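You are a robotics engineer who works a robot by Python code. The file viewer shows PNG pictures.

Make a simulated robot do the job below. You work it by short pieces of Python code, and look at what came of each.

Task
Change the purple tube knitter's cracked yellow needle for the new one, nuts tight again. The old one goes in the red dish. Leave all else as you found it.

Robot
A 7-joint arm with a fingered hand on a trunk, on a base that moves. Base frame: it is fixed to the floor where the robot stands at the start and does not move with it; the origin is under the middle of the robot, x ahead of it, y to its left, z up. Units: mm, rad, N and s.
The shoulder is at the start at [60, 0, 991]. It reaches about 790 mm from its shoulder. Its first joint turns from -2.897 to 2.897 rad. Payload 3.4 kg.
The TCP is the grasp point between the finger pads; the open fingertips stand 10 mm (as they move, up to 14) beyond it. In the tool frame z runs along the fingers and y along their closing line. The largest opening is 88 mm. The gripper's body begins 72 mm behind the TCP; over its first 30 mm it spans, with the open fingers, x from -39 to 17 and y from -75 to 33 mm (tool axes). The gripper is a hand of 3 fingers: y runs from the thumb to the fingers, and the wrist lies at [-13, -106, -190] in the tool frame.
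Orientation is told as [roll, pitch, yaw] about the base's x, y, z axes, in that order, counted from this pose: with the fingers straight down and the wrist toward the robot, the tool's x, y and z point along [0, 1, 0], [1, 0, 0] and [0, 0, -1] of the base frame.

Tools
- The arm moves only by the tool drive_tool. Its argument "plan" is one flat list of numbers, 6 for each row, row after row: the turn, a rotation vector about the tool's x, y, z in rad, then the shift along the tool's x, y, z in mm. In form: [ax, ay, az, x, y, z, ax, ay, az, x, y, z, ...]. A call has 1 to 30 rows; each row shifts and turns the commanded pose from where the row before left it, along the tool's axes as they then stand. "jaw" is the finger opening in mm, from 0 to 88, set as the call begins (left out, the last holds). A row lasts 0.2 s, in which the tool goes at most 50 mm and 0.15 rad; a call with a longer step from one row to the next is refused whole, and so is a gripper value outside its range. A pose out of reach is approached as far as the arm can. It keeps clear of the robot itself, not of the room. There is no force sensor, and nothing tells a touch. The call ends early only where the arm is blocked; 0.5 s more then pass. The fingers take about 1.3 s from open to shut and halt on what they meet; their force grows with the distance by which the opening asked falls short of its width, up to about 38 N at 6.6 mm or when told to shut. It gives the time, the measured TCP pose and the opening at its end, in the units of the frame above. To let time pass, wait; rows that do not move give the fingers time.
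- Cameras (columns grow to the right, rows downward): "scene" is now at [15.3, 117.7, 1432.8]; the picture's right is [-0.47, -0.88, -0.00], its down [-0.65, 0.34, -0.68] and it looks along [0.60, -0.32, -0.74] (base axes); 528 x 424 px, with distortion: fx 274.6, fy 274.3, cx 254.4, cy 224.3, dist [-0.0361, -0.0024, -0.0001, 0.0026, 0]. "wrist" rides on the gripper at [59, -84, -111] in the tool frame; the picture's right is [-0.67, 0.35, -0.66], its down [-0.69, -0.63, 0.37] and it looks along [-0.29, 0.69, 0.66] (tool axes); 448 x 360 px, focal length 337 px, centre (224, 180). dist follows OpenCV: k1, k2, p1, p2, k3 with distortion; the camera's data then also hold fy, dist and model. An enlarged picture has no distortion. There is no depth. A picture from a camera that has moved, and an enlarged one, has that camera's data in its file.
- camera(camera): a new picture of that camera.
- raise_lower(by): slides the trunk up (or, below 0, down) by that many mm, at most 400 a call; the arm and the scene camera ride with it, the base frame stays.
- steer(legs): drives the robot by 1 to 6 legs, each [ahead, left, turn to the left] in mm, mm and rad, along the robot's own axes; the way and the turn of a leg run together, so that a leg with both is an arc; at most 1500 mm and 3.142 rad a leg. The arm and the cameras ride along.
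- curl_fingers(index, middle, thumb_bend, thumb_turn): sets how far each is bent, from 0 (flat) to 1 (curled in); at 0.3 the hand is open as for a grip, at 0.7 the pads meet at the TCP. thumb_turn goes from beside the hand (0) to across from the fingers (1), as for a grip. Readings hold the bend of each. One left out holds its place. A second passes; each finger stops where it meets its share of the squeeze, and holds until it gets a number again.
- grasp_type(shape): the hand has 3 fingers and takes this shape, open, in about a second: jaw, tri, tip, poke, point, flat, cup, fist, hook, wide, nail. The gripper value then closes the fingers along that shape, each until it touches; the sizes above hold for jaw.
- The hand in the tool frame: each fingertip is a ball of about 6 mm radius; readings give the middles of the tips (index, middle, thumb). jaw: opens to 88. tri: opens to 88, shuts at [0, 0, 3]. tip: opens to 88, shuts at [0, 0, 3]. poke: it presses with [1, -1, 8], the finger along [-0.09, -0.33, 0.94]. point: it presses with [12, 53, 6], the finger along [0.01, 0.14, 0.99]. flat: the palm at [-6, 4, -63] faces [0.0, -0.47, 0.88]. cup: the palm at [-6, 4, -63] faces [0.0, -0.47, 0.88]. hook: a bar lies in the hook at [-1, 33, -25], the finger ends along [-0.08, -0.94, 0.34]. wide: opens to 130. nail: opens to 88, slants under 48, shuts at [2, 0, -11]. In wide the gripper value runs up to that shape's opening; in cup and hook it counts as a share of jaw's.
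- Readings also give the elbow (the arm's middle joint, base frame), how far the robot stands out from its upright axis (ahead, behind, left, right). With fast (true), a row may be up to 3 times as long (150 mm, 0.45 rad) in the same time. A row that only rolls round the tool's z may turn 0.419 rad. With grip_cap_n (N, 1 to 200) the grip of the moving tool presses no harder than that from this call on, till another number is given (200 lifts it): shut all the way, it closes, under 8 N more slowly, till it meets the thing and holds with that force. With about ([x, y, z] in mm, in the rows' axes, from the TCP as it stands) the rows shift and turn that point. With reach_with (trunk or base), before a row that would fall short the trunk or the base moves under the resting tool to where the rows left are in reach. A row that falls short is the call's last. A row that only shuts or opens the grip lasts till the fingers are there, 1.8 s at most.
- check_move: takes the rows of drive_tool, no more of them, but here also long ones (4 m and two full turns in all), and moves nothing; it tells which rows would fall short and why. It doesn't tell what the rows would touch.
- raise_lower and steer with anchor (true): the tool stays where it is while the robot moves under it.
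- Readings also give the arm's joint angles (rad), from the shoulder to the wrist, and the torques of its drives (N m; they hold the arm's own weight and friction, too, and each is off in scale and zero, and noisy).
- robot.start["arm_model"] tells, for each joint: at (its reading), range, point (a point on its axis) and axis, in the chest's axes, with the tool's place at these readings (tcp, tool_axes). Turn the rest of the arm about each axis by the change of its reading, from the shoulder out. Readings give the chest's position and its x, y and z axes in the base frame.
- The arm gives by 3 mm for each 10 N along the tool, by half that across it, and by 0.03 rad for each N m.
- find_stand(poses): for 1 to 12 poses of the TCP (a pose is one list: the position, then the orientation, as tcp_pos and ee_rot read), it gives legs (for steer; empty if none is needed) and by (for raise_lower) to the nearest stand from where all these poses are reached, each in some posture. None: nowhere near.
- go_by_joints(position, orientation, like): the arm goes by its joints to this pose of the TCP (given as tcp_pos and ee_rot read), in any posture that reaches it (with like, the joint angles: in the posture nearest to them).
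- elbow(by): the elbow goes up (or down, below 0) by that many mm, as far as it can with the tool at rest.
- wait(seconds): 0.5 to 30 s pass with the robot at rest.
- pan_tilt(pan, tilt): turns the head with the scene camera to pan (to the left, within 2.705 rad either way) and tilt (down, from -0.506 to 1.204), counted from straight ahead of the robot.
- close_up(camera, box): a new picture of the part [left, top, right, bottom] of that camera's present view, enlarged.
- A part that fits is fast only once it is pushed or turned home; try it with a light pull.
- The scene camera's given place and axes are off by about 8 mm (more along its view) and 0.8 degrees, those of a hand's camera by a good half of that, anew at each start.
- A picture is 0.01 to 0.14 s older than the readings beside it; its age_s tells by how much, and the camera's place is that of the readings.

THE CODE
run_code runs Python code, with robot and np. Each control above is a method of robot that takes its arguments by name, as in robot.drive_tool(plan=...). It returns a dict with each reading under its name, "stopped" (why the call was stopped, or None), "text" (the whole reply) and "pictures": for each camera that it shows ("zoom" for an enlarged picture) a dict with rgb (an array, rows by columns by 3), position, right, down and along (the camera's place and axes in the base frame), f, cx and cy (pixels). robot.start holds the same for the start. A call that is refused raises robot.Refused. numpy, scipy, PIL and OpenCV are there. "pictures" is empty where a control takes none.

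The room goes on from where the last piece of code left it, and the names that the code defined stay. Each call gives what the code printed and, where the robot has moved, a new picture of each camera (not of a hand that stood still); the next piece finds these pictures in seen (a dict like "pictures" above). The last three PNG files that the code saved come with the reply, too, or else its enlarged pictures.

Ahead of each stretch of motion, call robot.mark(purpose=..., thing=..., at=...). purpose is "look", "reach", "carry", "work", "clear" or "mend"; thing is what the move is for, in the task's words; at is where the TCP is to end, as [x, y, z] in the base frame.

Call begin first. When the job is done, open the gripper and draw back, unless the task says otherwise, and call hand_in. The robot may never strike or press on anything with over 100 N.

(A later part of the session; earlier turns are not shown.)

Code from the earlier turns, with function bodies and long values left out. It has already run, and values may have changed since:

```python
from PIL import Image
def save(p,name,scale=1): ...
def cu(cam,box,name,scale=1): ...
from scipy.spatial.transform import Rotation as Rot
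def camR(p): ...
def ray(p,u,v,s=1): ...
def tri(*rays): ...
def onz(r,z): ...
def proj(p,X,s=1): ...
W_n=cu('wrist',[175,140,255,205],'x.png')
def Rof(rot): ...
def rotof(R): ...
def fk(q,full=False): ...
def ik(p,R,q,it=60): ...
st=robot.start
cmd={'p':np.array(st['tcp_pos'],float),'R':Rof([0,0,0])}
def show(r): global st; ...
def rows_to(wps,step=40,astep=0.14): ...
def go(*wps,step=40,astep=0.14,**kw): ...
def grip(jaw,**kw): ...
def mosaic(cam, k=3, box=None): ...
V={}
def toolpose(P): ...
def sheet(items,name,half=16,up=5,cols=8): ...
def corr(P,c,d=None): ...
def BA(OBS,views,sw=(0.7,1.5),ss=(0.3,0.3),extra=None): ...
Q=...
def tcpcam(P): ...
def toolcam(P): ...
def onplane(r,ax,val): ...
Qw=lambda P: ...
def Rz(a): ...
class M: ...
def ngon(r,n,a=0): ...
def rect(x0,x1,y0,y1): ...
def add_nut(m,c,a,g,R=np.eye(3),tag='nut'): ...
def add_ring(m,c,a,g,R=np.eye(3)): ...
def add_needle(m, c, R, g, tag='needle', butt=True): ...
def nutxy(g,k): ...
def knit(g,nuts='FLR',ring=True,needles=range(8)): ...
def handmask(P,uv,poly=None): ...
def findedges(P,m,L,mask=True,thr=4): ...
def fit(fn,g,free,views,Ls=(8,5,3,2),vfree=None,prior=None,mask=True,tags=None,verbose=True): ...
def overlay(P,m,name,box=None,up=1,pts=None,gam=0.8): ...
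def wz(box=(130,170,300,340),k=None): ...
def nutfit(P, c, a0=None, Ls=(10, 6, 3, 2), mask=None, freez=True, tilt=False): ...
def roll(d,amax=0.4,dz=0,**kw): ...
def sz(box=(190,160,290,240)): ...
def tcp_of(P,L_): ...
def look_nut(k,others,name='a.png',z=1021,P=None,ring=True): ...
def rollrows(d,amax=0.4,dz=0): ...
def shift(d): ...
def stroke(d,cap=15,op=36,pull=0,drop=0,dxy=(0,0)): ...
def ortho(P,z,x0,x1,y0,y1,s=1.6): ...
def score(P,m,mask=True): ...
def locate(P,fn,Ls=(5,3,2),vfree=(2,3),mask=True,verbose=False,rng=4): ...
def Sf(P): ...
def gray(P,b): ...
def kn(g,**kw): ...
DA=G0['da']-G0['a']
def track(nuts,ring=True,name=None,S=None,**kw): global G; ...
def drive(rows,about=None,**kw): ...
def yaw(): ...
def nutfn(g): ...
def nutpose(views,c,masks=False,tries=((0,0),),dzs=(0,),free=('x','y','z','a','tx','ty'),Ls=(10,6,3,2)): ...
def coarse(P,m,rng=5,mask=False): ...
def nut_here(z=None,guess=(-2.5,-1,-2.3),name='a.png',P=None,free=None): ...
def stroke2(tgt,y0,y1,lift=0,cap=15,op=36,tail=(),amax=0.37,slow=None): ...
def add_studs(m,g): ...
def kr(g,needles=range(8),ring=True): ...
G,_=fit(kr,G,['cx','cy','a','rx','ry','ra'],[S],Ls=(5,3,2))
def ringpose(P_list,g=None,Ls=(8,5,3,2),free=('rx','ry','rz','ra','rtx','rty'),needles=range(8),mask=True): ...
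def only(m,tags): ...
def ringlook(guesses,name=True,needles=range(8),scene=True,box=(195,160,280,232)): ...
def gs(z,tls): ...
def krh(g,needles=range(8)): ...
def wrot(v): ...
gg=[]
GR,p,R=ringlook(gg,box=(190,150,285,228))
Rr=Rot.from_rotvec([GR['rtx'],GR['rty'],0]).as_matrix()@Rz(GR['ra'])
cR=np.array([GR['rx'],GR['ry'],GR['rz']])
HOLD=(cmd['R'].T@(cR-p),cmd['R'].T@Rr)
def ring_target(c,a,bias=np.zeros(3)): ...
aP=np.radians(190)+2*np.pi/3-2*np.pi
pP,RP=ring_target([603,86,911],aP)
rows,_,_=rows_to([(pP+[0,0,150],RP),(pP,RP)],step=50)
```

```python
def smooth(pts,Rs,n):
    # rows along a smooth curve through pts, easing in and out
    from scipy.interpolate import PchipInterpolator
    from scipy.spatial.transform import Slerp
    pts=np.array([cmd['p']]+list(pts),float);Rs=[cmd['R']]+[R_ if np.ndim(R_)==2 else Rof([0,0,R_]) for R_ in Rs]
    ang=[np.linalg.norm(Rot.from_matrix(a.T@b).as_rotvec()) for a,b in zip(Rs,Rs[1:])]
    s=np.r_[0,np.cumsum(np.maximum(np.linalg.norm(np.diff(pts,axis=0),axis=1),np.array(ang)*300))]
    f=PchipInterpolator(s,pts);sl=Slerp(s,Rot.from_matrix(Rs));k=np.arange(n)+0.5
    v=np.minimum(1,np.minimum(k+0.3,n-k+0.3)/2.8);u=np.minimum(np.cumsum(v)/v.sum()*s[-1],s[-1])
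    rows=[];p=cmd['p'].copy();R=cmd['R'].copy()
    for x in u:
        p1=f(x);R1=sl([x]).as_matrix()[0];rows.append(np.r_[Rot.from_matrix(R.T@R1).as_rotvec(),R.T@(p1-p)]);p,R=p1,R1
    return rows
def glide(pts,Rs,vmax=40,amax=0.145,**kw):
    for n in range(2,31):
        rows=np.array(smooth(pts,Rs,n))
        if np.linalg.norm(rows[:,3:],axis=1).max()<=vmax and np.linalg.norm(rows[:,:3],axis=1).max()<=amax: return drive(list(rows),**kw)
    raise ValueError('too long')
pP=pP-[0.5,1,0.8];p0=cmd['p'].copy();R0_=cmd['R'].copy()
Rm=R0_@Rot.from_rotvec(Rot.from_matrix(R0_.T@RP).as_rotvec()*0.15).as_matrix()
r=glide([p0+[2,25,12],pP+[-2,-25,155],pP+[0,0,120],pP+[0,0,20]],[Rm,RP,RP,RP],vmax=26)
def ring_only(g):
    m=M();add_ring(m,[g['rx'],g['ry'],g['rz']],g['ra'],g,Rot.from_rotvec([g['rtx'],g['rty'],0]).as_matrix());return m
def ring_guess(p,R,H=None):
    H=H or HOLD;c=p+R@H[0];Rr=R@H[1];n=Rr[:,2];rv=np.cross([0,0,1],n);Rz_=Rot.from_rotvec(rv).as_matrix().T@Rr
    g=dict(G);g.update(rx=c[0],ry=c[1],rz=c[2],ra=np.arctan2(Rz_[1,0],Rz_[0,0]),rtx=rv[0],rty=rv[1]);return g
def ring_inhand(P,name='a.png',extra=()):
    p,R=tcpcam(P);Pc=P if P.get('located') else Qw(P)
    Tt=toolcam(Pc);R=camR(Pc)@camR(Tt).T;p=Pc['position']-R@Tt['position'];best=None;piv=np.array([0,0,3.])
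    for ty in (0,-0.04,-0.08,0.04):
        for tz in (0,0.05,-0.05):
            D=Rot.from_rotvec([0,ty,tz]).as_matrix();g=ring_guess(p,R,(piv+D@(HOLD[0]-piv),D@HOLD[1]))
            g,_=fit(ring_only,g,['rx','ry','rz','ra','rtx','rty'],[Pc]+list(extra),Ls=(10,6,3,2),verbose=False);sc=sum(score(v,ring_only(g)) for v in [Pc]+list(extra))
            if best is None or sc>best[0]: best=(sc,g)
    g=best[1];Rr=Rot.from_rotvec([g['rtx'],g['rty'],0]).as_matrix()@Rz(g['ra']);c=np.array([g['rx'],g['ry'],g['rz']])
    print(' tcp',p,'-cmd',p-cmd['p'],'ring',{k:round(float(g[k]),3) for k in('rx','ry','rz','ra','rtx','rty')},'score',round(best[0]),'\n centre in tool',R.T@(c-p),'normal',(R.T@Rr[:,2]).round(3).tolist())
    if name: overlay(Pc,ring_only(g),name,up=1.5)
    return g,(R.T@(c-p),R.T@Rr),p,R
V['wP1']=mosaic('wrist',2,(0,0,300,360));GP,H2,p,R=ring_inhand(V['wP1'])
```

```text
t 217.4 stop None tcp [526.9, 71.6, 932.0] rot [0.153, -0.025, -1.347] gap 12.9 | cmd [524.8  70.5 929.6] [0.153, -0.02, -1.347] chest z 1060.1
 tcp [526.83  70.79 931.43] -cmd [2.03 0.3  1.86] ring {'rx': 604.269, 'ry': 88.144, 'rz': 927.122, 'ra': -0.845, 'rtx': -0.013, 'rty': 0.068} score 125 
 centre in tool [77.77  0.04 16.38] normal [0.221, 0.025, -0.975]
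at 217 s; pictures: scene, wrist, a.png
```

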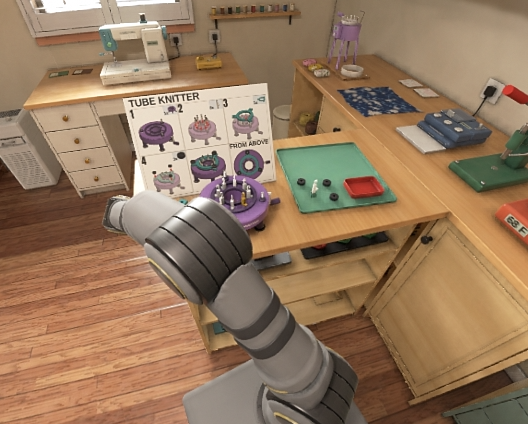

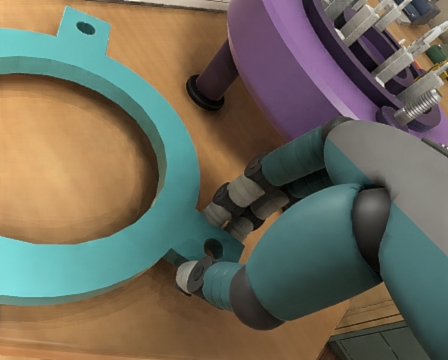

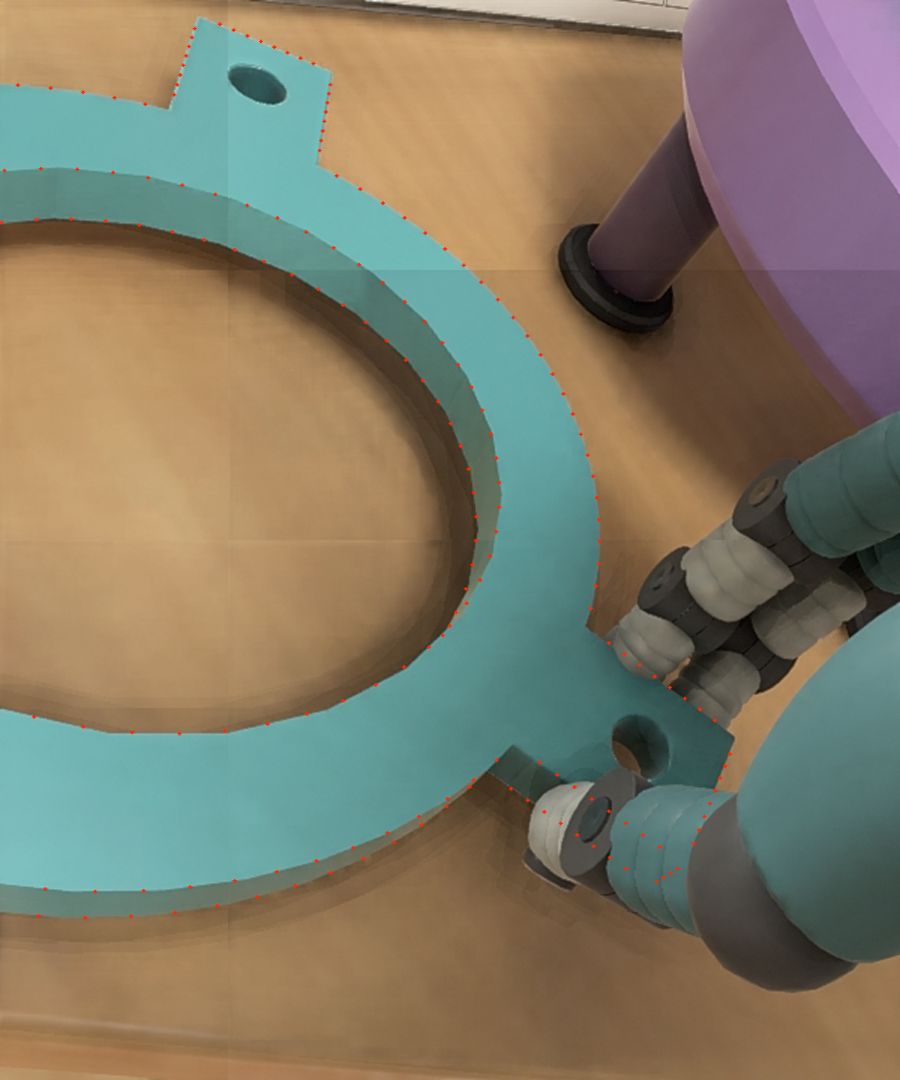

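```python
r=drive([shift([0,0,-7]),shift([0,0,-7]),shift([0,0,-4]),shift([0,0,-2.3])])
P=mosaic('wrist',2,(0,0,300,360));HOLD0=HOLD;HOLD=H2;GP,H3,p,R=ring_inhand(P,'b.png')
robot.mark(purpose='clear',thing='ring',at=[525,70,960])
r=grip(38);HOLD=H3
V['wP2']=mosaic('wrist',3,(0,0,300,360));GP,H4,p,R=ring_inhand(V['wP2'])
```

```text
t 218.5 stop None tcp [526.4, 71.0, 910.5] rot [0.155, -0.025, -1.347] gap 12.9 | cmd [524.8  70.5 909.3] [0.153, -0.02, -1.347] chest z 1060.1
 tcp [525.35  71.16 911.73] -cmd [0.56 0.67 2.46] ring {'rx': 602.69, 'ry': 88.544, 'rz': 911.04, 'ra': -0.842, 'rtx': -0.003, 'rty': 0.02} score 123 
 centre in tool [78.24  0.19 12.7 ] normal [0.172, 0.025, -0.985]
t 220.2 stop None tcp [526.9, 71.5, 910.3] rot [0.155, -0.025, -1.347] gap 39.9 | cmd [524.8  70.5 909.3] [0.153, -0.02, -1.347] chest z 1060.1
 tcp [525.89  71.1  911.97] -cmd [1.1  0.61 2.7 ] ring {'rx': 602.799, 'ry': 88.178, 'rz': 909.974, 'ra': -0.849, 'rtx': 0.001, 'rty': 0.003} score 124 
 centre in tool [77.56  0.34 13.96] normal [0.154, 0.026, -0.988]
at 220 s; pictures: scene, wrist, b.png, a.png
```

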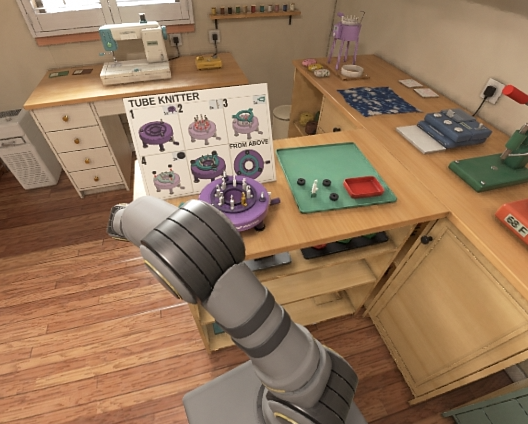

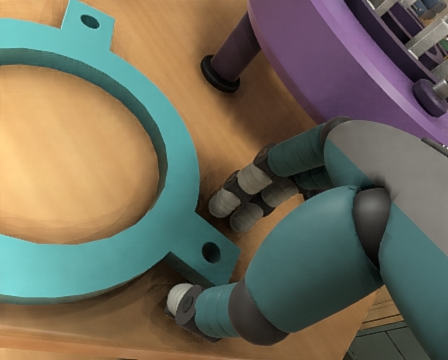

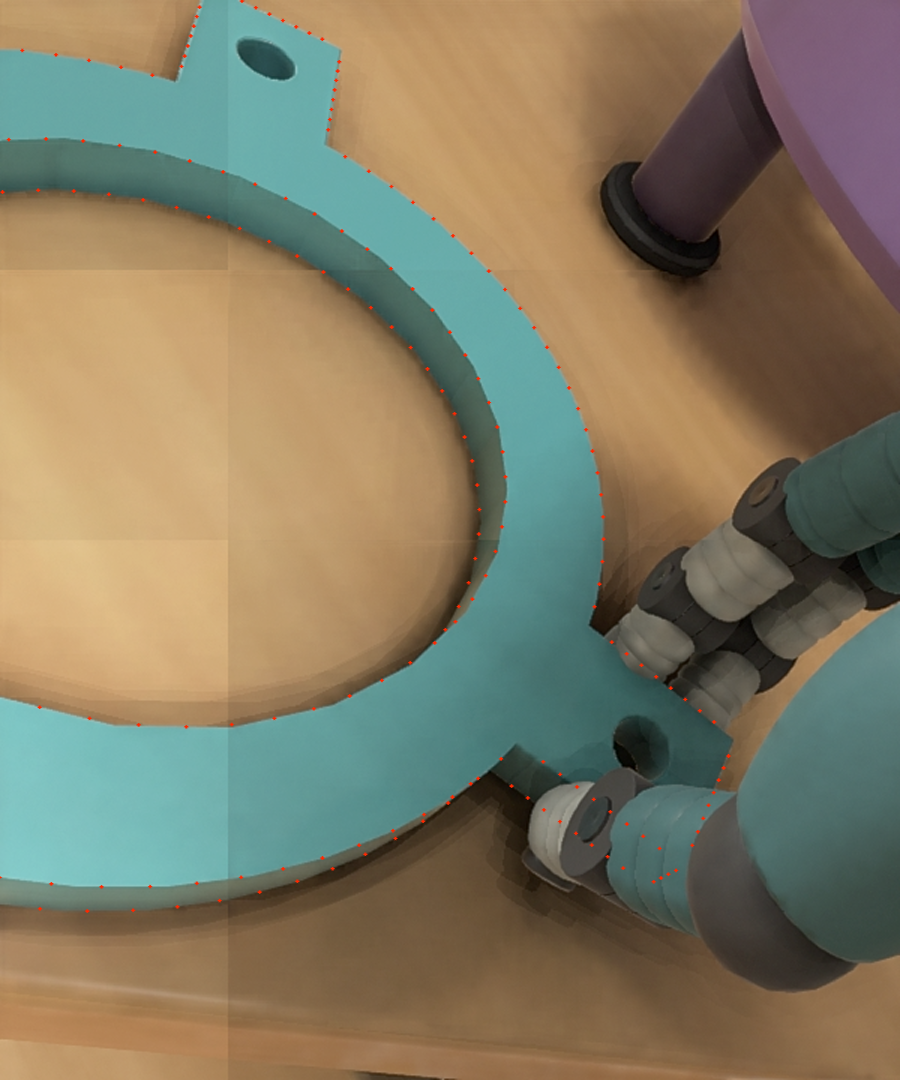

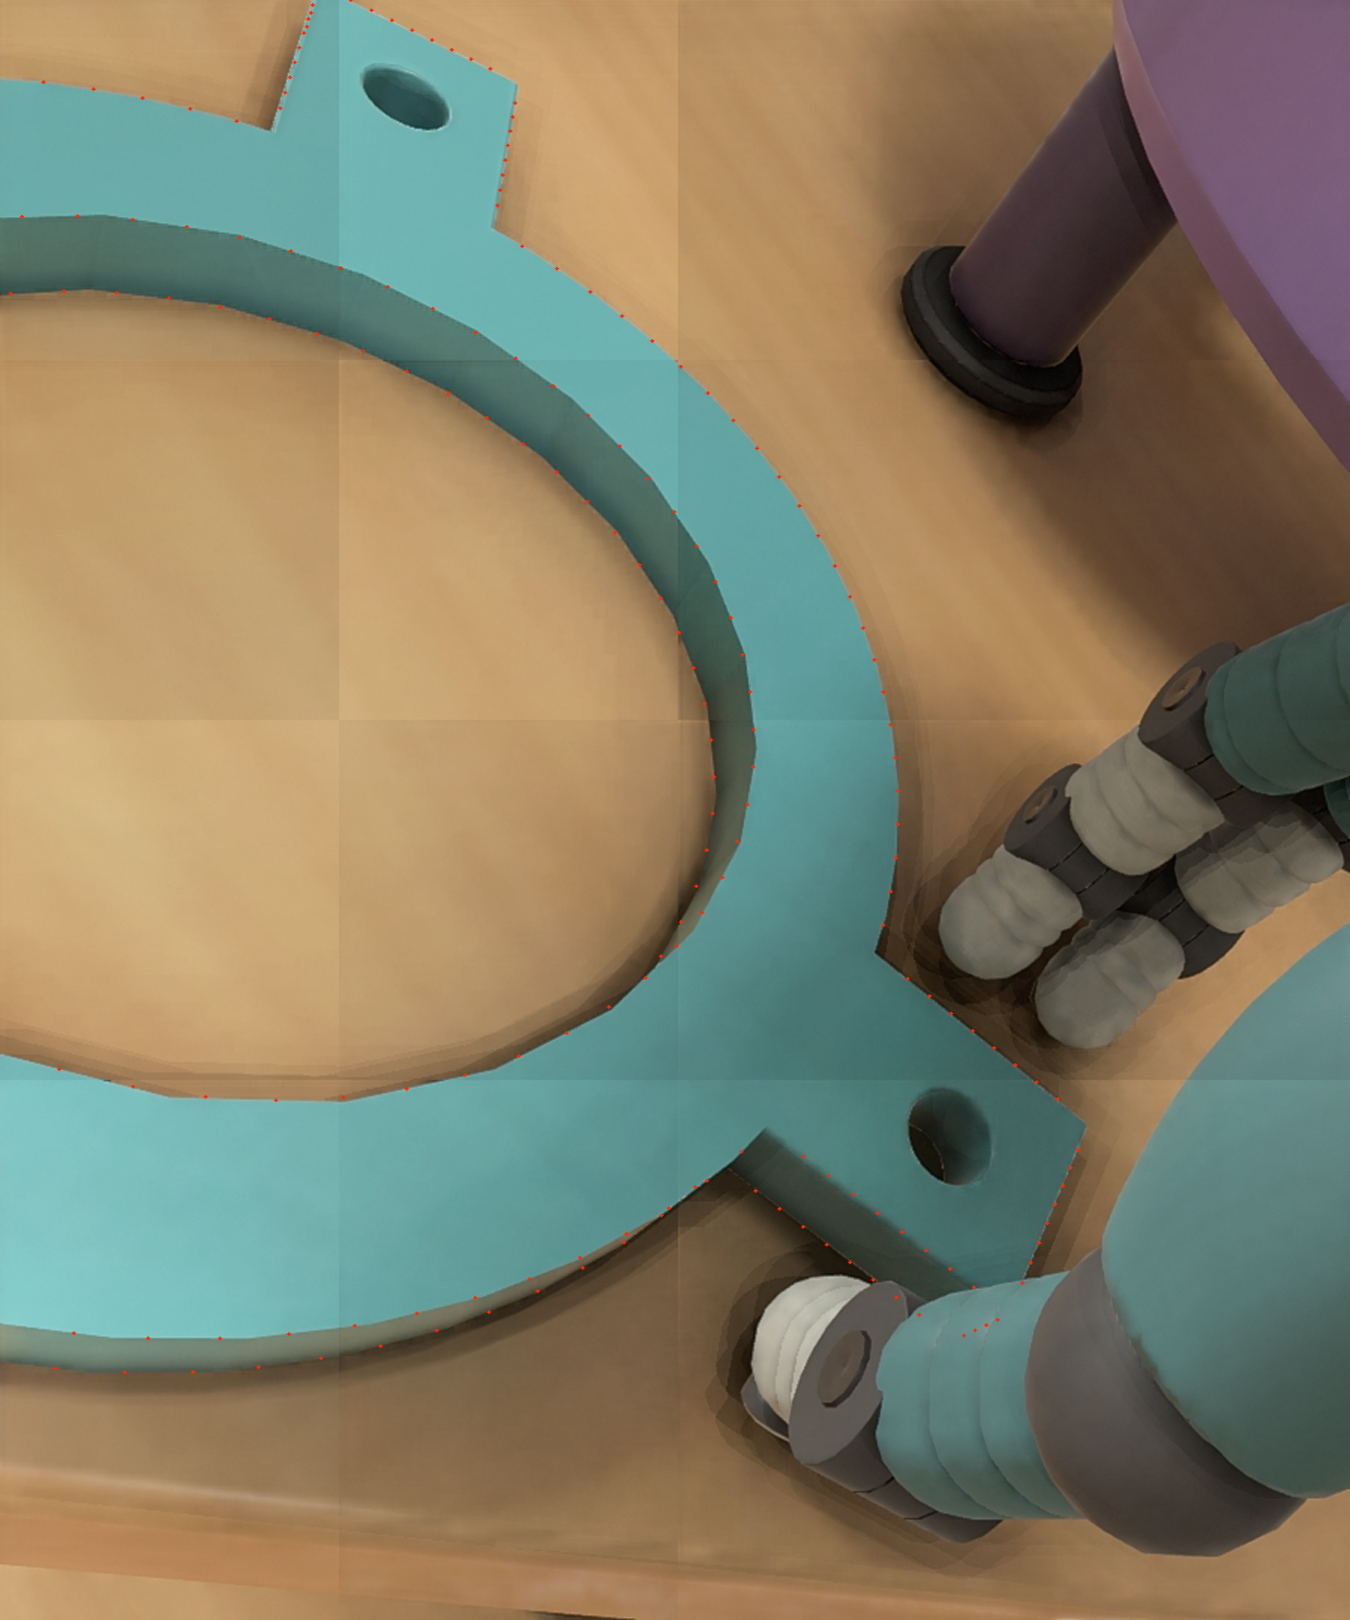

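```python
GP0=dict(GP)
def needle_m(g):
    m=M();R=Rot.from_rotvec([g['tx'],g['ty'],0]).as_matrix()@Rz(g['na']);add_needle(m,np.array([g['x'],g['y'],g['z']]),R,g);return m
def newm(g):
    m=needle_m(g);m.prism(rect(-g['hl']/2,g['hl']/2,-g['hw']/2,g['hw']/2),g['hz0'],g['hz1'],Rz(g['ha']),np.array([g['hx'],g['hy'],0]),'holder');return m
GN=dict(G);GN.update(x=518.5,y=-352,z=952.5,na=-1.88,tx=0,ty=0,hl=18,hw=16,hz0=905.2,hz1=921,ha=-1.88,hx=518.5,hy=-352,dh=47,bl=6,bw=6,bz=18,bh=5)
vN=[Qw(V['wN1']),Qw(V['wR1']),Q['w3'],Qw(V['wL1'])]
print(tri(ray(Qw(V['wR1']),601,99,1.3),ray(Q['s0'],829,460)),tri(ray(Qw(V['wR1']),601,99,1.3),ray(Qw(dict(W_n,cam='wrist')),515,348,2)))
overlay(vN[0],newm(GN),'a.png',up=1.6);overlay(Q['w3'],newm(GN),'b.png',(340,180,540,360),4)
```

```text
(array([ 502.75, -346.56,  967.88]), array([0.16, 0.16])) (array([ 515.38, -355.91,  951.77]), array([0.26, 0.26]))
at 220 s; pictures: a.png, b.png
```

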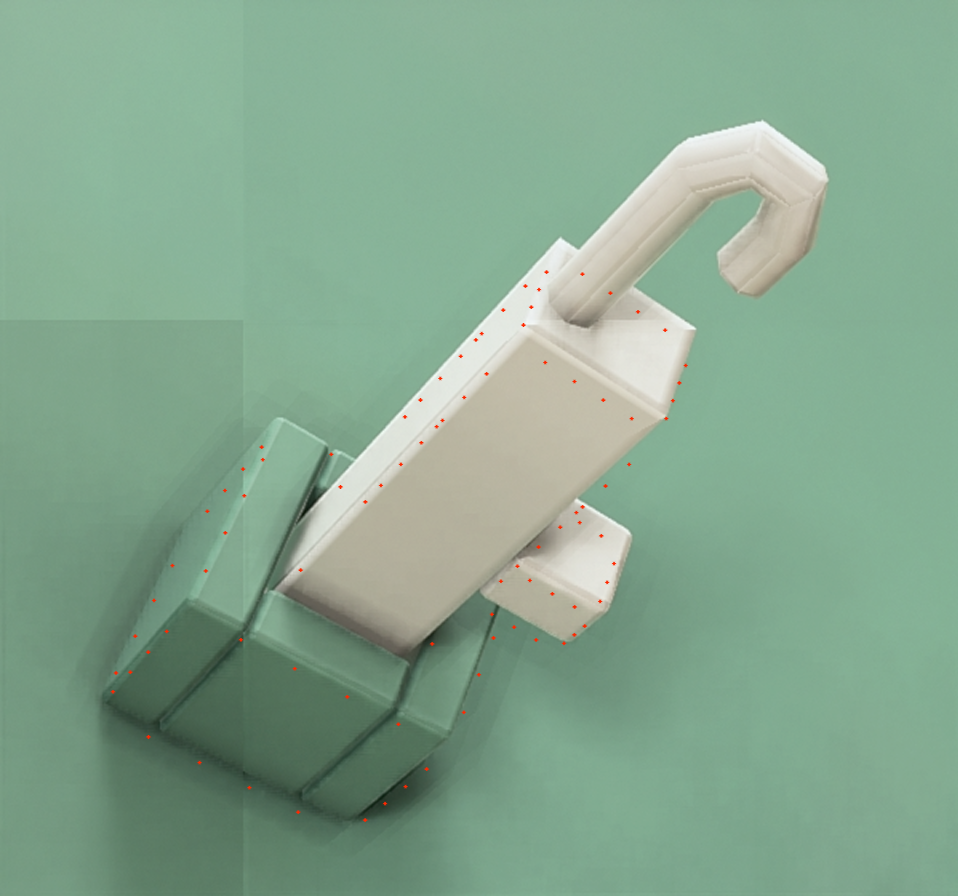

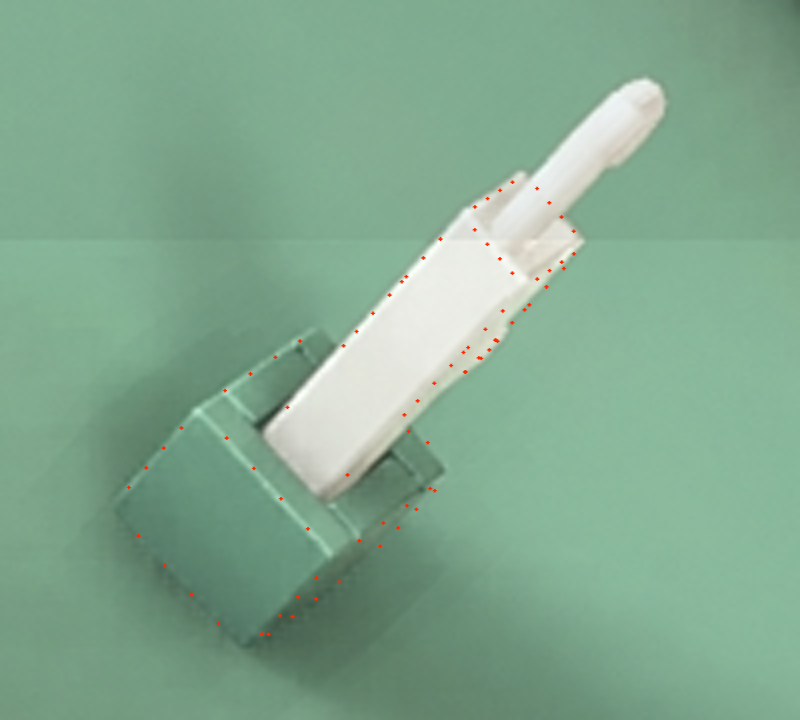

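```python
vN=[Qw(V['wN1']),Q['w3'],Qw(V['wL1']),Qw(dict(W_n,cam='wrist'))]
GN.update(z=953,y=-351.5)
fr=['x','y','z','na','tx','ty','hx','hy','ha','hl','hw','hz1','bl','bw','bz','bh']
GN,vv=fit(newm,GN,fr,vN,Ls=(14,10,6,4),vfree=(0.3,0.7),prior=dict(tx=0.02,ty=0.02))
GN,vv=fit(newm,GN,fr+['dl','dw','hz0'],vv,Ls=(4,3,2),vfree=(0.3,0.7))
ims=[overlay(vv[0],newm(GN),None,up=1.4),overlay(vv[2],newm(GN),None,(0,800,400,1080),2)]
Image.fromarray(ims[0]).save('a.png');Image.fromarray(ims[1]).save('b.png')
def grasp_R(butt,tilt): return Rof([0,0,butt+np.pi])@Rot.from_rotvec([0,tilt,0]).as_matrix()
aY=G['a']+DA+np.pi
pY=np.array([G['cx']+G['dR']*np.cos(aY),G['cy']+G['dR']*np.sin(aY),1009.5])
for tilt in (0,-0.2,-0.35,-0.5):
    for nm,pp,b in (('holder',np.array([GN['x'],GN['y'],950]),GN['na']),('holder+50',np.array([GN['x'],GN['y'],1000]),GN['na']),('slot',pY,aY)):
        Rg=grasp_R(b,tilt);best=None
        for q_ in ([0.9,0.6,0.2,1.2,0.5,1.2,-1.5],[0.5,0.2,0.2,1.8,0.5,0.7,-1]):
            q,e=ik(pp-[0,0,1060],Rg,np.array(q_,float),200)
            if best is None or e<best[1]: best=(q,e)
        print(tilt,nm,best[0],round(best[1],4),'wrist dist',np.linalg.norm(pp+Rg@[-13,-106,-190]-[60,0,1060]).round(0))
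```

```text
n [87, 84, 59, 94] med px 0.54 {'x': 518.806, 'y': -351.725, 'z': 953.248, 'na': -1.848, 'tx': -0.003, 'ty': 0.003, 'hx': 519.055, 'hy': -351.849, 'ha': -1.872, 'hl': 17.964, 'hw': 15.811, 'hz1': 920.727, 'bl': 6.46, 'bw': 7.081, 'bz': 18.203, 'bh': 4.433}
[[-0.08  0.02 -0.06 -0.24  0.26  0.09]
 [ 0.08 -0.04 -0.04 -0.03 -0.1   0.15]
 [-0.03  0.01  0.87 -0.03 -0.1  -0.22]
 [ 0.03  0.02  0.06  0.36 -1.87  0.12]]
n [82, 80, 58, 93] med px 0.33 {'x': 518.912, 'y': -351.803, 'z': 953.113, 'na': -1.852, 'tx': -0.0, 'ty': 0.0, 'hx': 519.122, 'hy': -351.951, 'ha': -1.87, 'hl': 17.992, 'hw': 15.872, 'hz1': 920.54, 'bl': 6.72, 'bw': 7.147, 'bz': 18.289, 'bh': 4.37, 'dl': 8.887, 'dw': 7.317, 'hz0': 905.234}
[[-0.04 -0.03 -0.04 -0.13  0.18  0.09]
 [ 0.04  0.01 -0.03  0.05 -0.03  0.07]
 [ 0.02  0.1   0.38 -0.02 -0.12 -0.17]
 [-0.03 -0.06 -0.02  0.06  0.04 -0.09]]
0 holder [ 0.81  1.42  0.17  0.03  0.39  1.93 -1.95] 0.2042 wrist dist 641.0
0 holder+50 [ 0.82  1.35  0.16  0.03  0.42  1.99 -1.9 ] 0.2305 wrist dist 649.0
0 slot [ 0.66  0.19  0.28  1.86  0.57  0.66 -1.06] 0.0 wrist dist 399.0
-0.2 holder [ 0.88  1.19  0.18  0.46  0.46  1.65 -2.15] 0.1019 wrist dist 608.0
-0.2 holder+50 [ 0.84  1.34  0.26  0.03  0.4   1.88 -2.01] 0.1301 wrist dist 617.0
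-0.2 slot [ 0.49  0.1   0.18  1.96  0.43  0.47 -1.  ] 0.0 wrist dist 377.0
-0.35 holder [ 0.86  1.43  0.18  0.03  0.54  1.74 -2.16] 0.0283 wrist dist 584.0
-0.35 holder+50 [ 0.87  1.3   0.21  0.11  0.52  1.77 -2.12] 0.0584 wrist dist 593.0
-0.35 slot [ 0.41  0.06  0.17  2.04  0.19  0.33 -0.8 ] 0.0 wrist dist 361.0
-0.5 holder [ 1.02  1.1   0.36  0.7   0.49  1.39 -2.4 ] 0.0 wrist dist 561.0
-0.5 holder+50 [ 0.99  1.08  0.35  0.56  0.48  1.51 -2.31] 0.0 wrist dist 569.0
-0.5 slot [ 0.51  0.03  0.34  2.11 -0.38  0.23 -0.3 ] 0.0001 wrist dist 346.0
at 220 s; pictures: a.png, b.png
```

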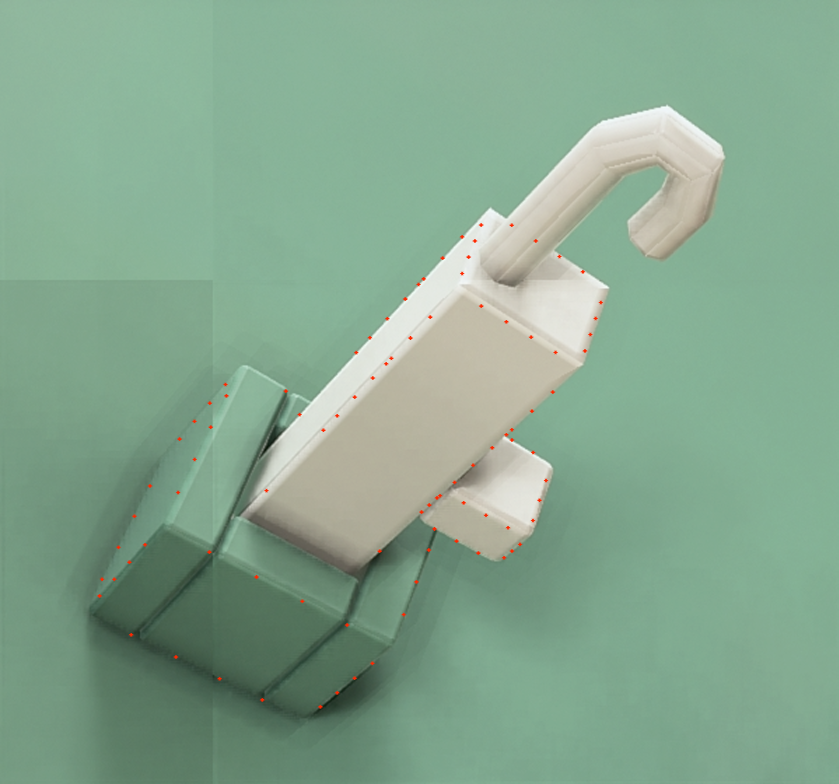

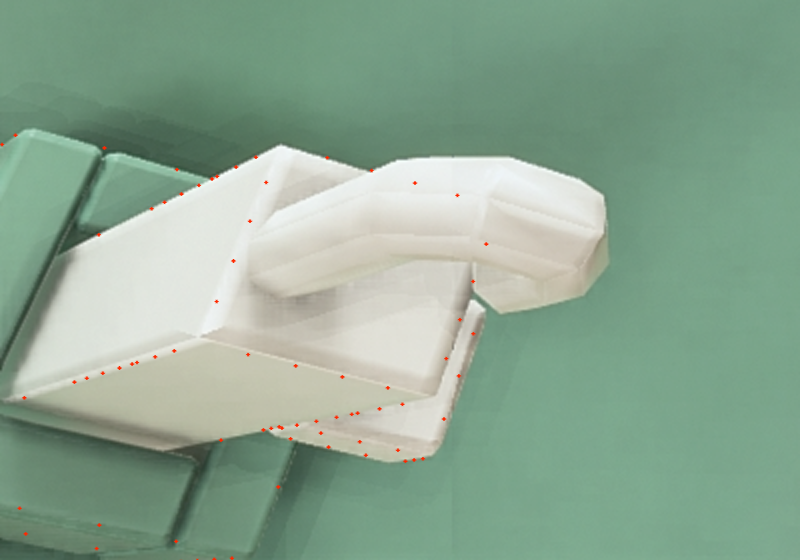

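```python
Sx=mosaic('scene',2);Sx2=Qw(Sx)
Image.fromarray(np.hstack([ortho(Sx2,0,-150,800,-900,350,0.62),ortho(Sx2,900,-150,800,-900,350,0.62)])).save('a.png');save(Sx,'b.png')
print(st['text'])
Rg=grasp_R(GN['na'],0)
print(robot.find_stand(poses=[[519,-352,950]+rotof(Rg).tolist(),[519,-352,1000]+rotof(Rg).tolist(),pY.tolist()+rotof(grasp_R(aY,0)).tolist(),[478,-520,960,0,0,0.0]])['text'])
```

```text
t: 220.2
tcp_pos: [526.9, 71.5, 910.3]
ee_rot: [0.155, -0.025, -1.347]
finger_gap: 39.9
shape: jaw
bend: [0.53, 0.51, 0.51, 1.0]
fingertips: [[5.2, 24.8, 3.3], [-8.4, 26.7, 2.9], [-1.1, -25.8, 2.1]]
joint angles: [-0.572, 0.59, -0.218, 1.66, -0.686, 1.004, 2.197]
joint torques: [-0.61, -10.57, -0.56, -4.3, -0.18, 0.1, 0.02]
elbow: [206.8, 86.2, 1259.2]
joints allow a turn about the tool's z of: [1.571, -1.047]
trunk travel left (down, up): [-534.0, 56.0]
robot x, y, heading: [0.1, 1.8, 0.003]
stands out: [557.0, 245.0, 240.0, 237.0]
chest position: [-1.3, 1.5, 1060.1]
chest axes: [[1.0, 0.0, 0.0002], [0.0, 1.0, -0.0008], [-0.0002, 0.0008, 1.0]]
head pan, tilt: [-0.487, 0.827]
legs: [[75.0, -225.0, 0.0]]
by: 0.0
at 220 s; pictures: scene, wrist, a.png, b.png
```

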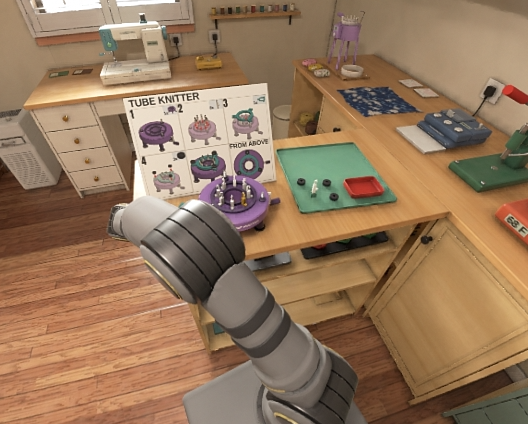

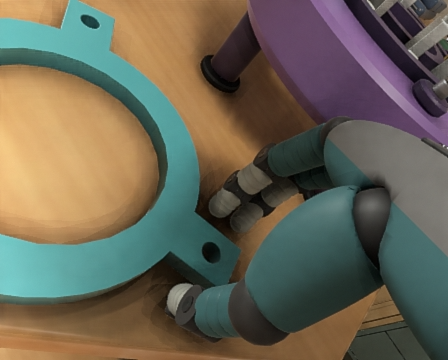

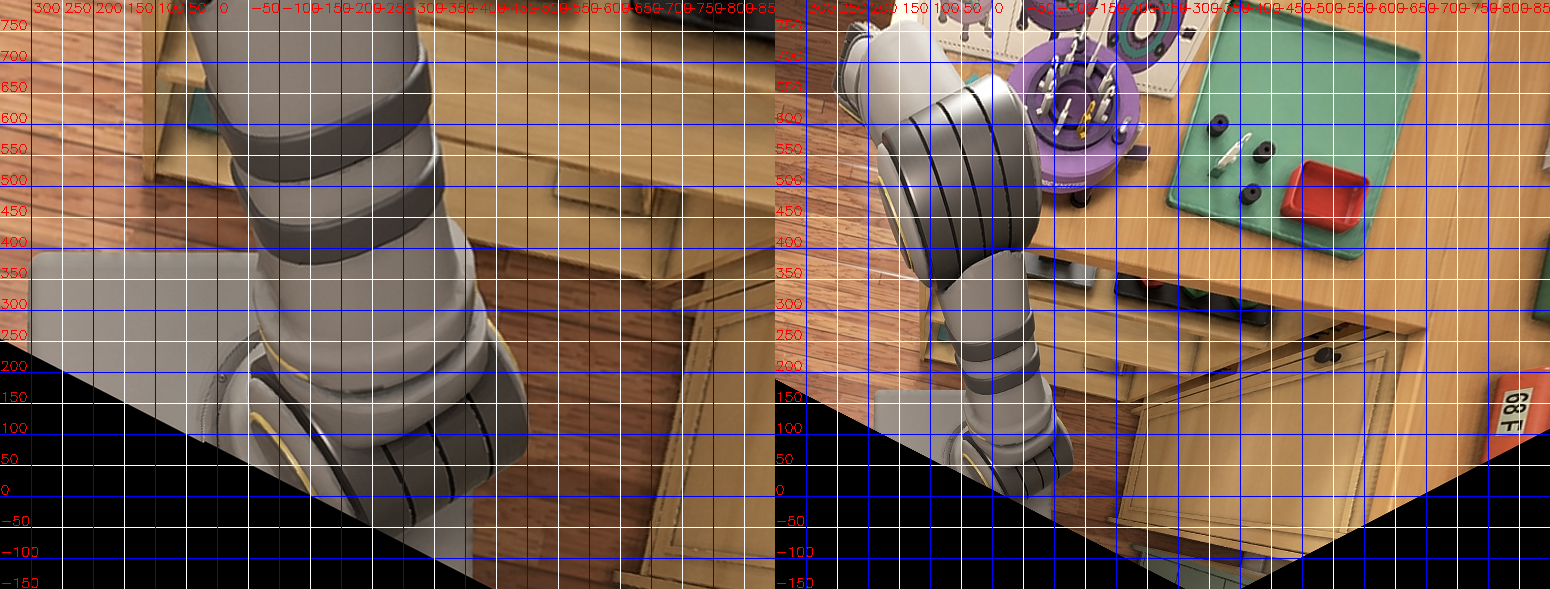

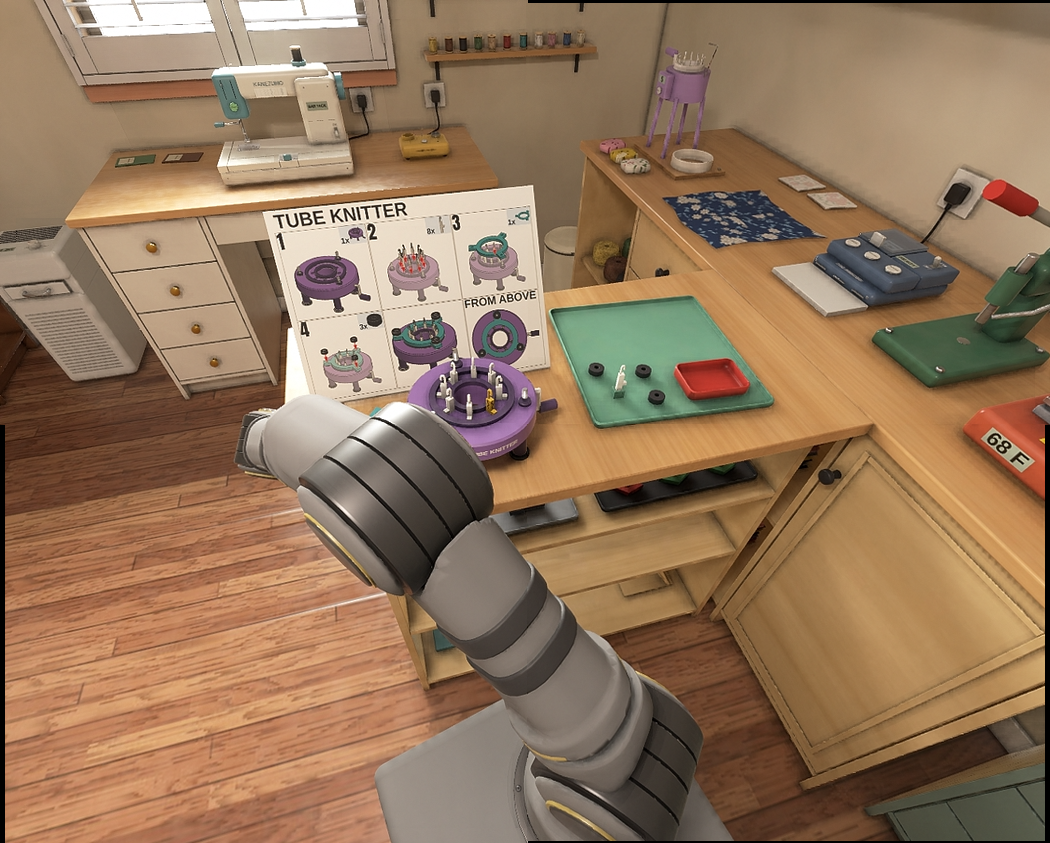

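```python
robot.mark(purpose='reach',thing='cracked yellow needle',at=pY.tolist())
p0=cmd['p'].copy();R0_=cmd['R'].copy()
r=glide([p0+[0,2,40],p0+[-3,2,120],[488,50,1078]],[R0_,Rof([0,0,-1.1]),Rof([0,0,-0.3])],vmax=45,jaw=40)
b0=np.array(st['robot x, y, heading']);t0=np.array(st['tcp_pos']);c0=np.array(st['chest position'])
r=robot.steer(legs=[[20,-150,0]]);print(r['text'])
b1=np.array(r['robot x, y, heading']);dR=Rz(b1[2]-b0[2])
cmd['p']=np.r_[b1[:2],0]+dR@(cmd['p']-np.r_[b0[:2],0]);cmd['R']=dR@cmd['R'];show(r)
```

```text
t 222.9 stop None tcp [488.7, 51.4, 1079.3] rot [-0.003, -0.005, -0.305] gap 40.0 | cmd [ 488.   50. 1078.] [0.0, 0.0, -0.3] chest z 1060.1
t: 224.5
tcp_pos: [508.3, -97.8, 1079.2]
ee_rot: [-0.002, -0.004, -0.308]
finger_gap: 40.0
shape: jaw
bend: [0.52, 0.52, 0.5, 1.0]
fingertips: [[5.8, 25.9, 2.5], [-9.0, 25.9, 3.5], [0.1, -26.6, 1.1]]
joint angles: [-0.375, -0.04, -0.155, 1.89, -0.464, 0.766, 0.777]
joint torques: [-0.29, -6.16, 0.19, -5.42, -0.11, -0.38, 0.03]
elbow: [105.7, -145.4, 1322.4]
trunk travel left (down, up): [-534.0, 56.0]
robot x, y, heading: [19.3, -147.2, 0.0]
stands out: [541.0, 254.0, 274.0, 274.0]
chest position: [19.5, -148.2, 1060.1]
chest axes: [[1.0, -0.0015, 0.0004], [0.0015, 1.0, -0.0004], [-0.0004, 0.0004, 1.0]]
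head pan, tilt: [-0.487, 0.827]
t 224.5 stop None tcp [508.3, -97.8, 1079.2] rot [-0.002, -0.004, -0.308] gap 40.0 | cmd [ 507.3 -100.5 1078. ] [0.0, 0.0, -0.303] chest z 1060.1
at 225 s; pictures: scene, wrist
```

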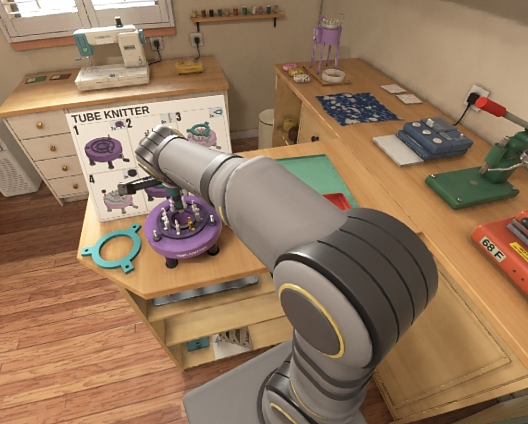

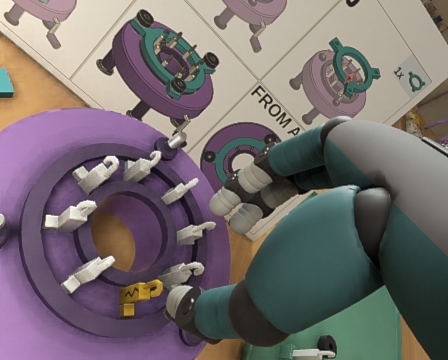

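```python
V['wK1']=mosaic('wrist',3,(0,60,300,360));V['sK1']=sz((135,180,235,270))
G.update(dl=9.0,dw=7.2,bl=6.7,bw=7.15,bz=18.3,bh=4.4,dh=47.7,zb=989.8,r1=27,r2=35,z1=995.4,r3=54,r4=63.3,z2=995.4,br=9.5)
def bare(g,needles=range(8)):
    m=M();c=np.array([g['cx'],g['cy'],0])
    for i in needles:
        R=Rz(g['a']+DA+i*np.pi/4);add_needle(m,c+R@[g['dR'],0,g['dz']],R,g,'needle%d'%i,butt=True)
    add_studs(m,g)
    m.prism(ngon(g['Rb'],32),g['zb']-30,g['zb'],t=c,top=False,bot=False,vert=False)
    for ra,rb,z in ((g['r1'],g['r2'],g['z1']),(g['r3'],g['r4'],g['z2'])):
        m.circle(ra,z,t=c,tag='dark',n=40);m.circle(rb,z,t=c,tag='dark',n=40)
        k=24;o=ngon(rb,k);i_=ngon(ra/np.cos(np.pi/k),k)
        for i in range(k): m.prism([i_[i],o[i],o[(i+1)%k],i_[(i+1)%k]],g['zb']-1,z,t=c,top=False,bot=False,vert=False)
    return m
Lw=locate(V['wK1'],lambda:only(bare(G),['needle','stud']),rng=5);p,R=tcp_of(V['wK1'],Lw);print('wrist',p,p-cmd['p'],p-tcpcam(V['wK1'])[0],rotof(R)*1000)
Ls_=locate(V['sK1'],lambda:only(bare(G),['needle','stud']),rng=5,vfree=(2,0.5));print('scene',Ls_['position']-Qw(V['sK1'])['position'])
G,_=fit(bare,G,['r1','r2','z1','r3','r4','z2'],[Lw,Ls_],Ls=(10,6,3,2),tags=['dark'])
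overlay(Lw,bare(G),'a.png',up=1.4);overlay(Ls_,bare(G),'b.png',up=2)
```

```text
wrist [ 509.68  -97.46 1080.69] [2.34 3.   2.69] [2.15 2.02 0.23] [  -2.59    0.74 -310.24]
scene [ 0.27 -0.58 -0.32]
n [133, 127] med px 0.23 {'r1': 26.87, 'r2': 34.548, 'z1': 996.762, 'r3': 53.823, 'r4': 63.133, 'z2': 995.472}
at 225 s; pictures: a.png, b.png
```

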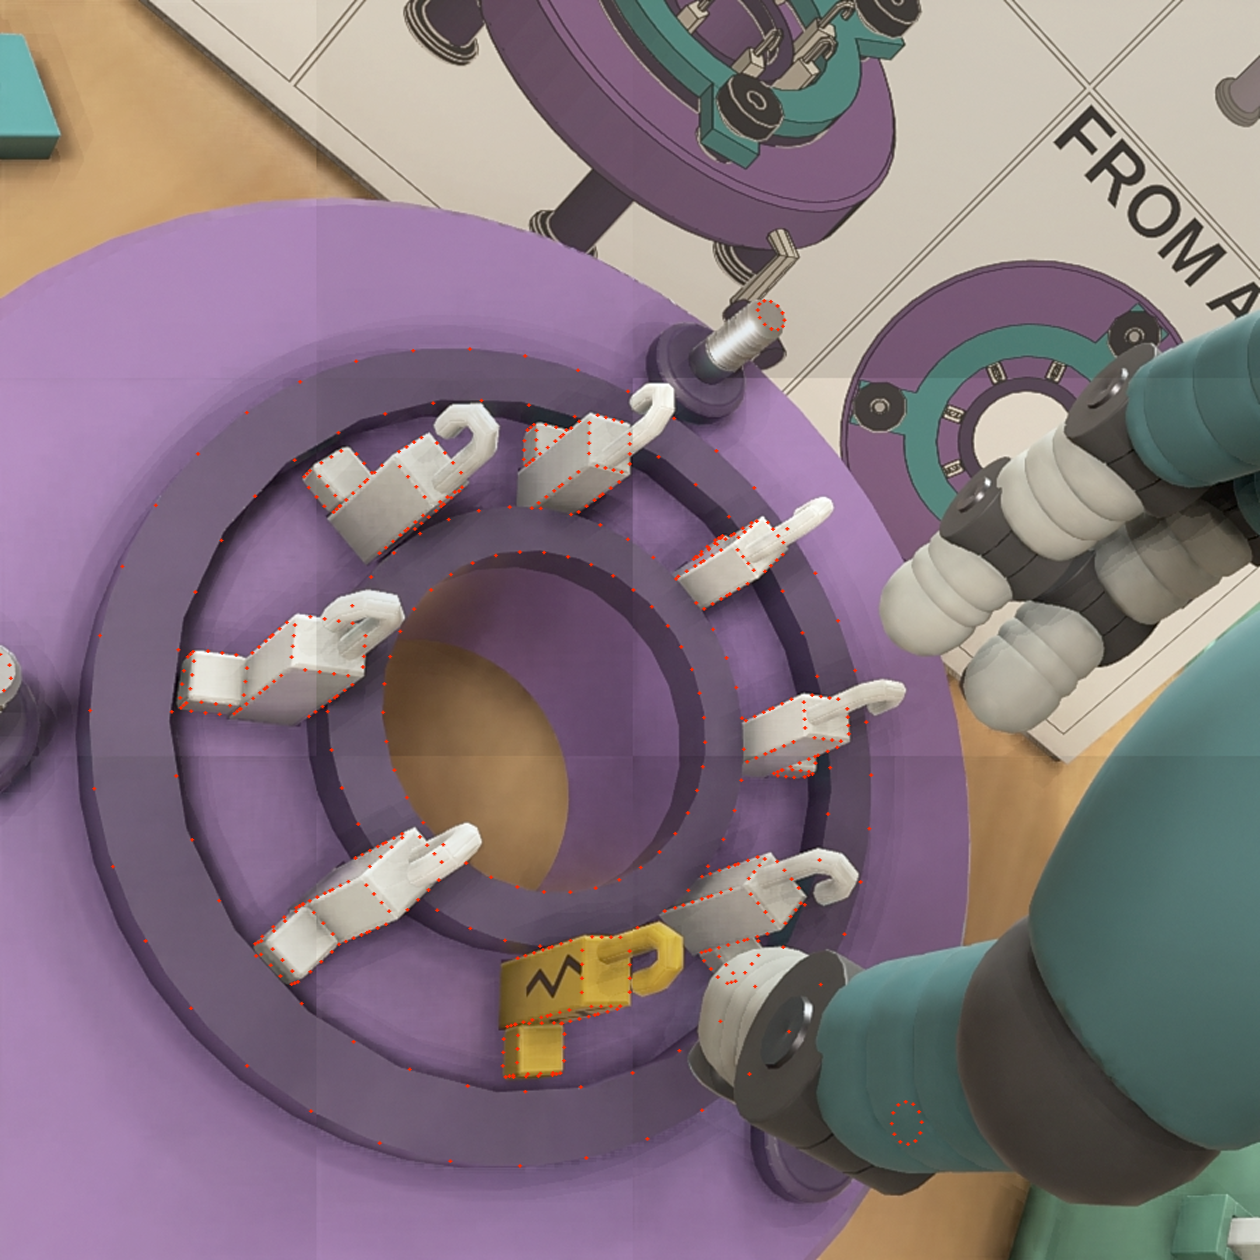

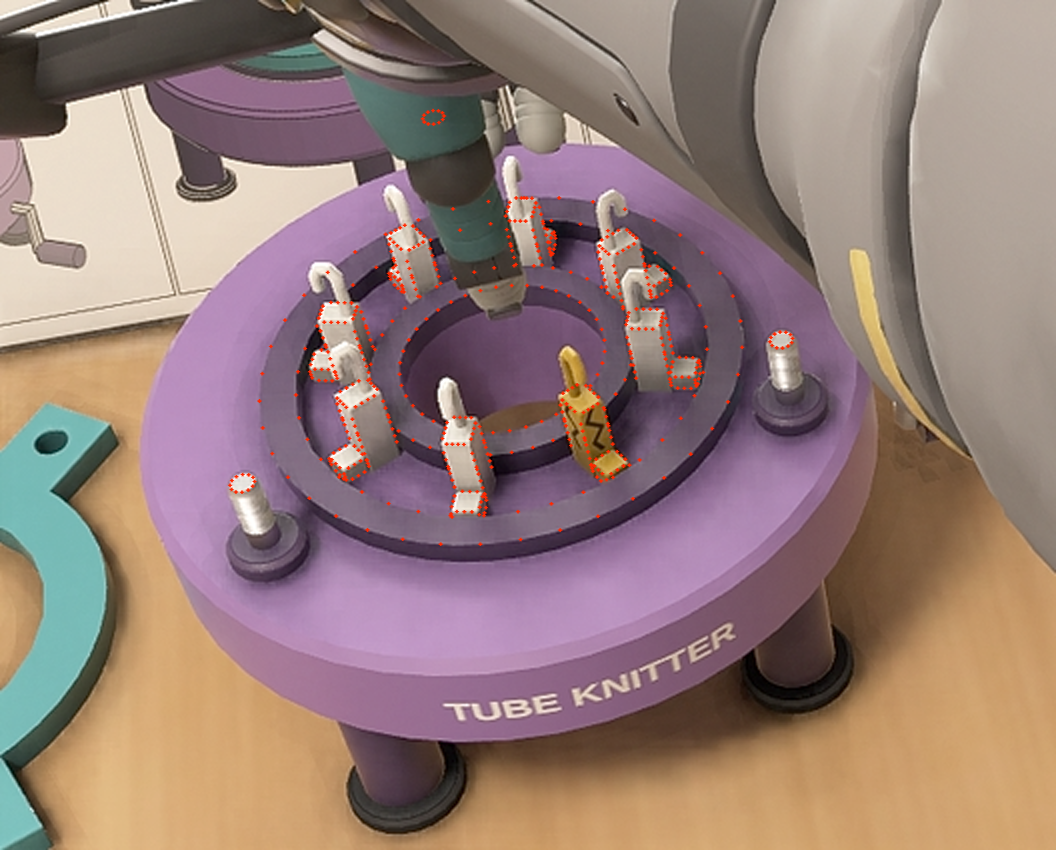

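```python
SFIX={k:Ls_[k] for k in('position','right','down','along')}
cmd['p']=cmd['p']+[1.3,2.0,0];cmd['R']=Rz(-0.004)@cmd['R']
r=robot.grasp_type(shape='tip');show(r);print(r['fingertips'])
yY=aY-np.pi;print(yY,pY)
r=glide([pY+[-1,-1,40]],[yY],jaw=24);print(r['fingertips'],r['bend'])
V['wK2']=mosaic('wrist',3,(0,60,300,360));Lw=locate(V['wK2'],lambda:only(bare(G),['needle','stud','dark']));p,R=tcp_of(V['wK2'],Lw);print('wrist',p,p-cmd['p'],p-tcpcam(V['wK2'])[0],rotof(R)*1000)
overlay(Lw,bare(G),'a.png',up=1.4,pts=np.array(r['fingertips'])@R.T+p);S=Sf(sz((150,170,220,240)));overlay(S,bare(G),'b.png',up=2,pts=np.array(r['fingertips'])@R.T+p)
```

```text
t 225.4 stop None tcp [508.3, -97.4, 1079.2] rot [-0.002, -0.004, -0.308] gap 74.3 | cmd [ 508.6  -98.5 1078. ] [0.0, 0.0, -0.307] chest z 1060.1
[[0.6, 48.9, 1.8], [-8.1, -2.6, -34.8], [0.5, -49.1, 0.9]]
0.28752629402057206 [ 502.52 -102.68 1009.5 ]
t 227.6 stop None tcp [503.6, -103.1, 1051.2] rot [-0.008, -0.002, 0.288] gap 22.3 | cmd [ 501.5 -103.7 1049.5] [0.0, 0.0, 0.288] chest z 1060.1
[[0.3, 17.1, 2.8], [-8.0, -3.9, -40.2], [0.1, -18.2, 3.0]] [0.59, 0.93, 0.6, 1.0]
wrist [ 503.69 -102.71 1051.68] [2.18 0.97 2.18] [0.67 1.8  0.3 ] [ -8.63  -0.25 286.32]
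at 228 s; pictures: scene, wrist, a.png, b.png
```

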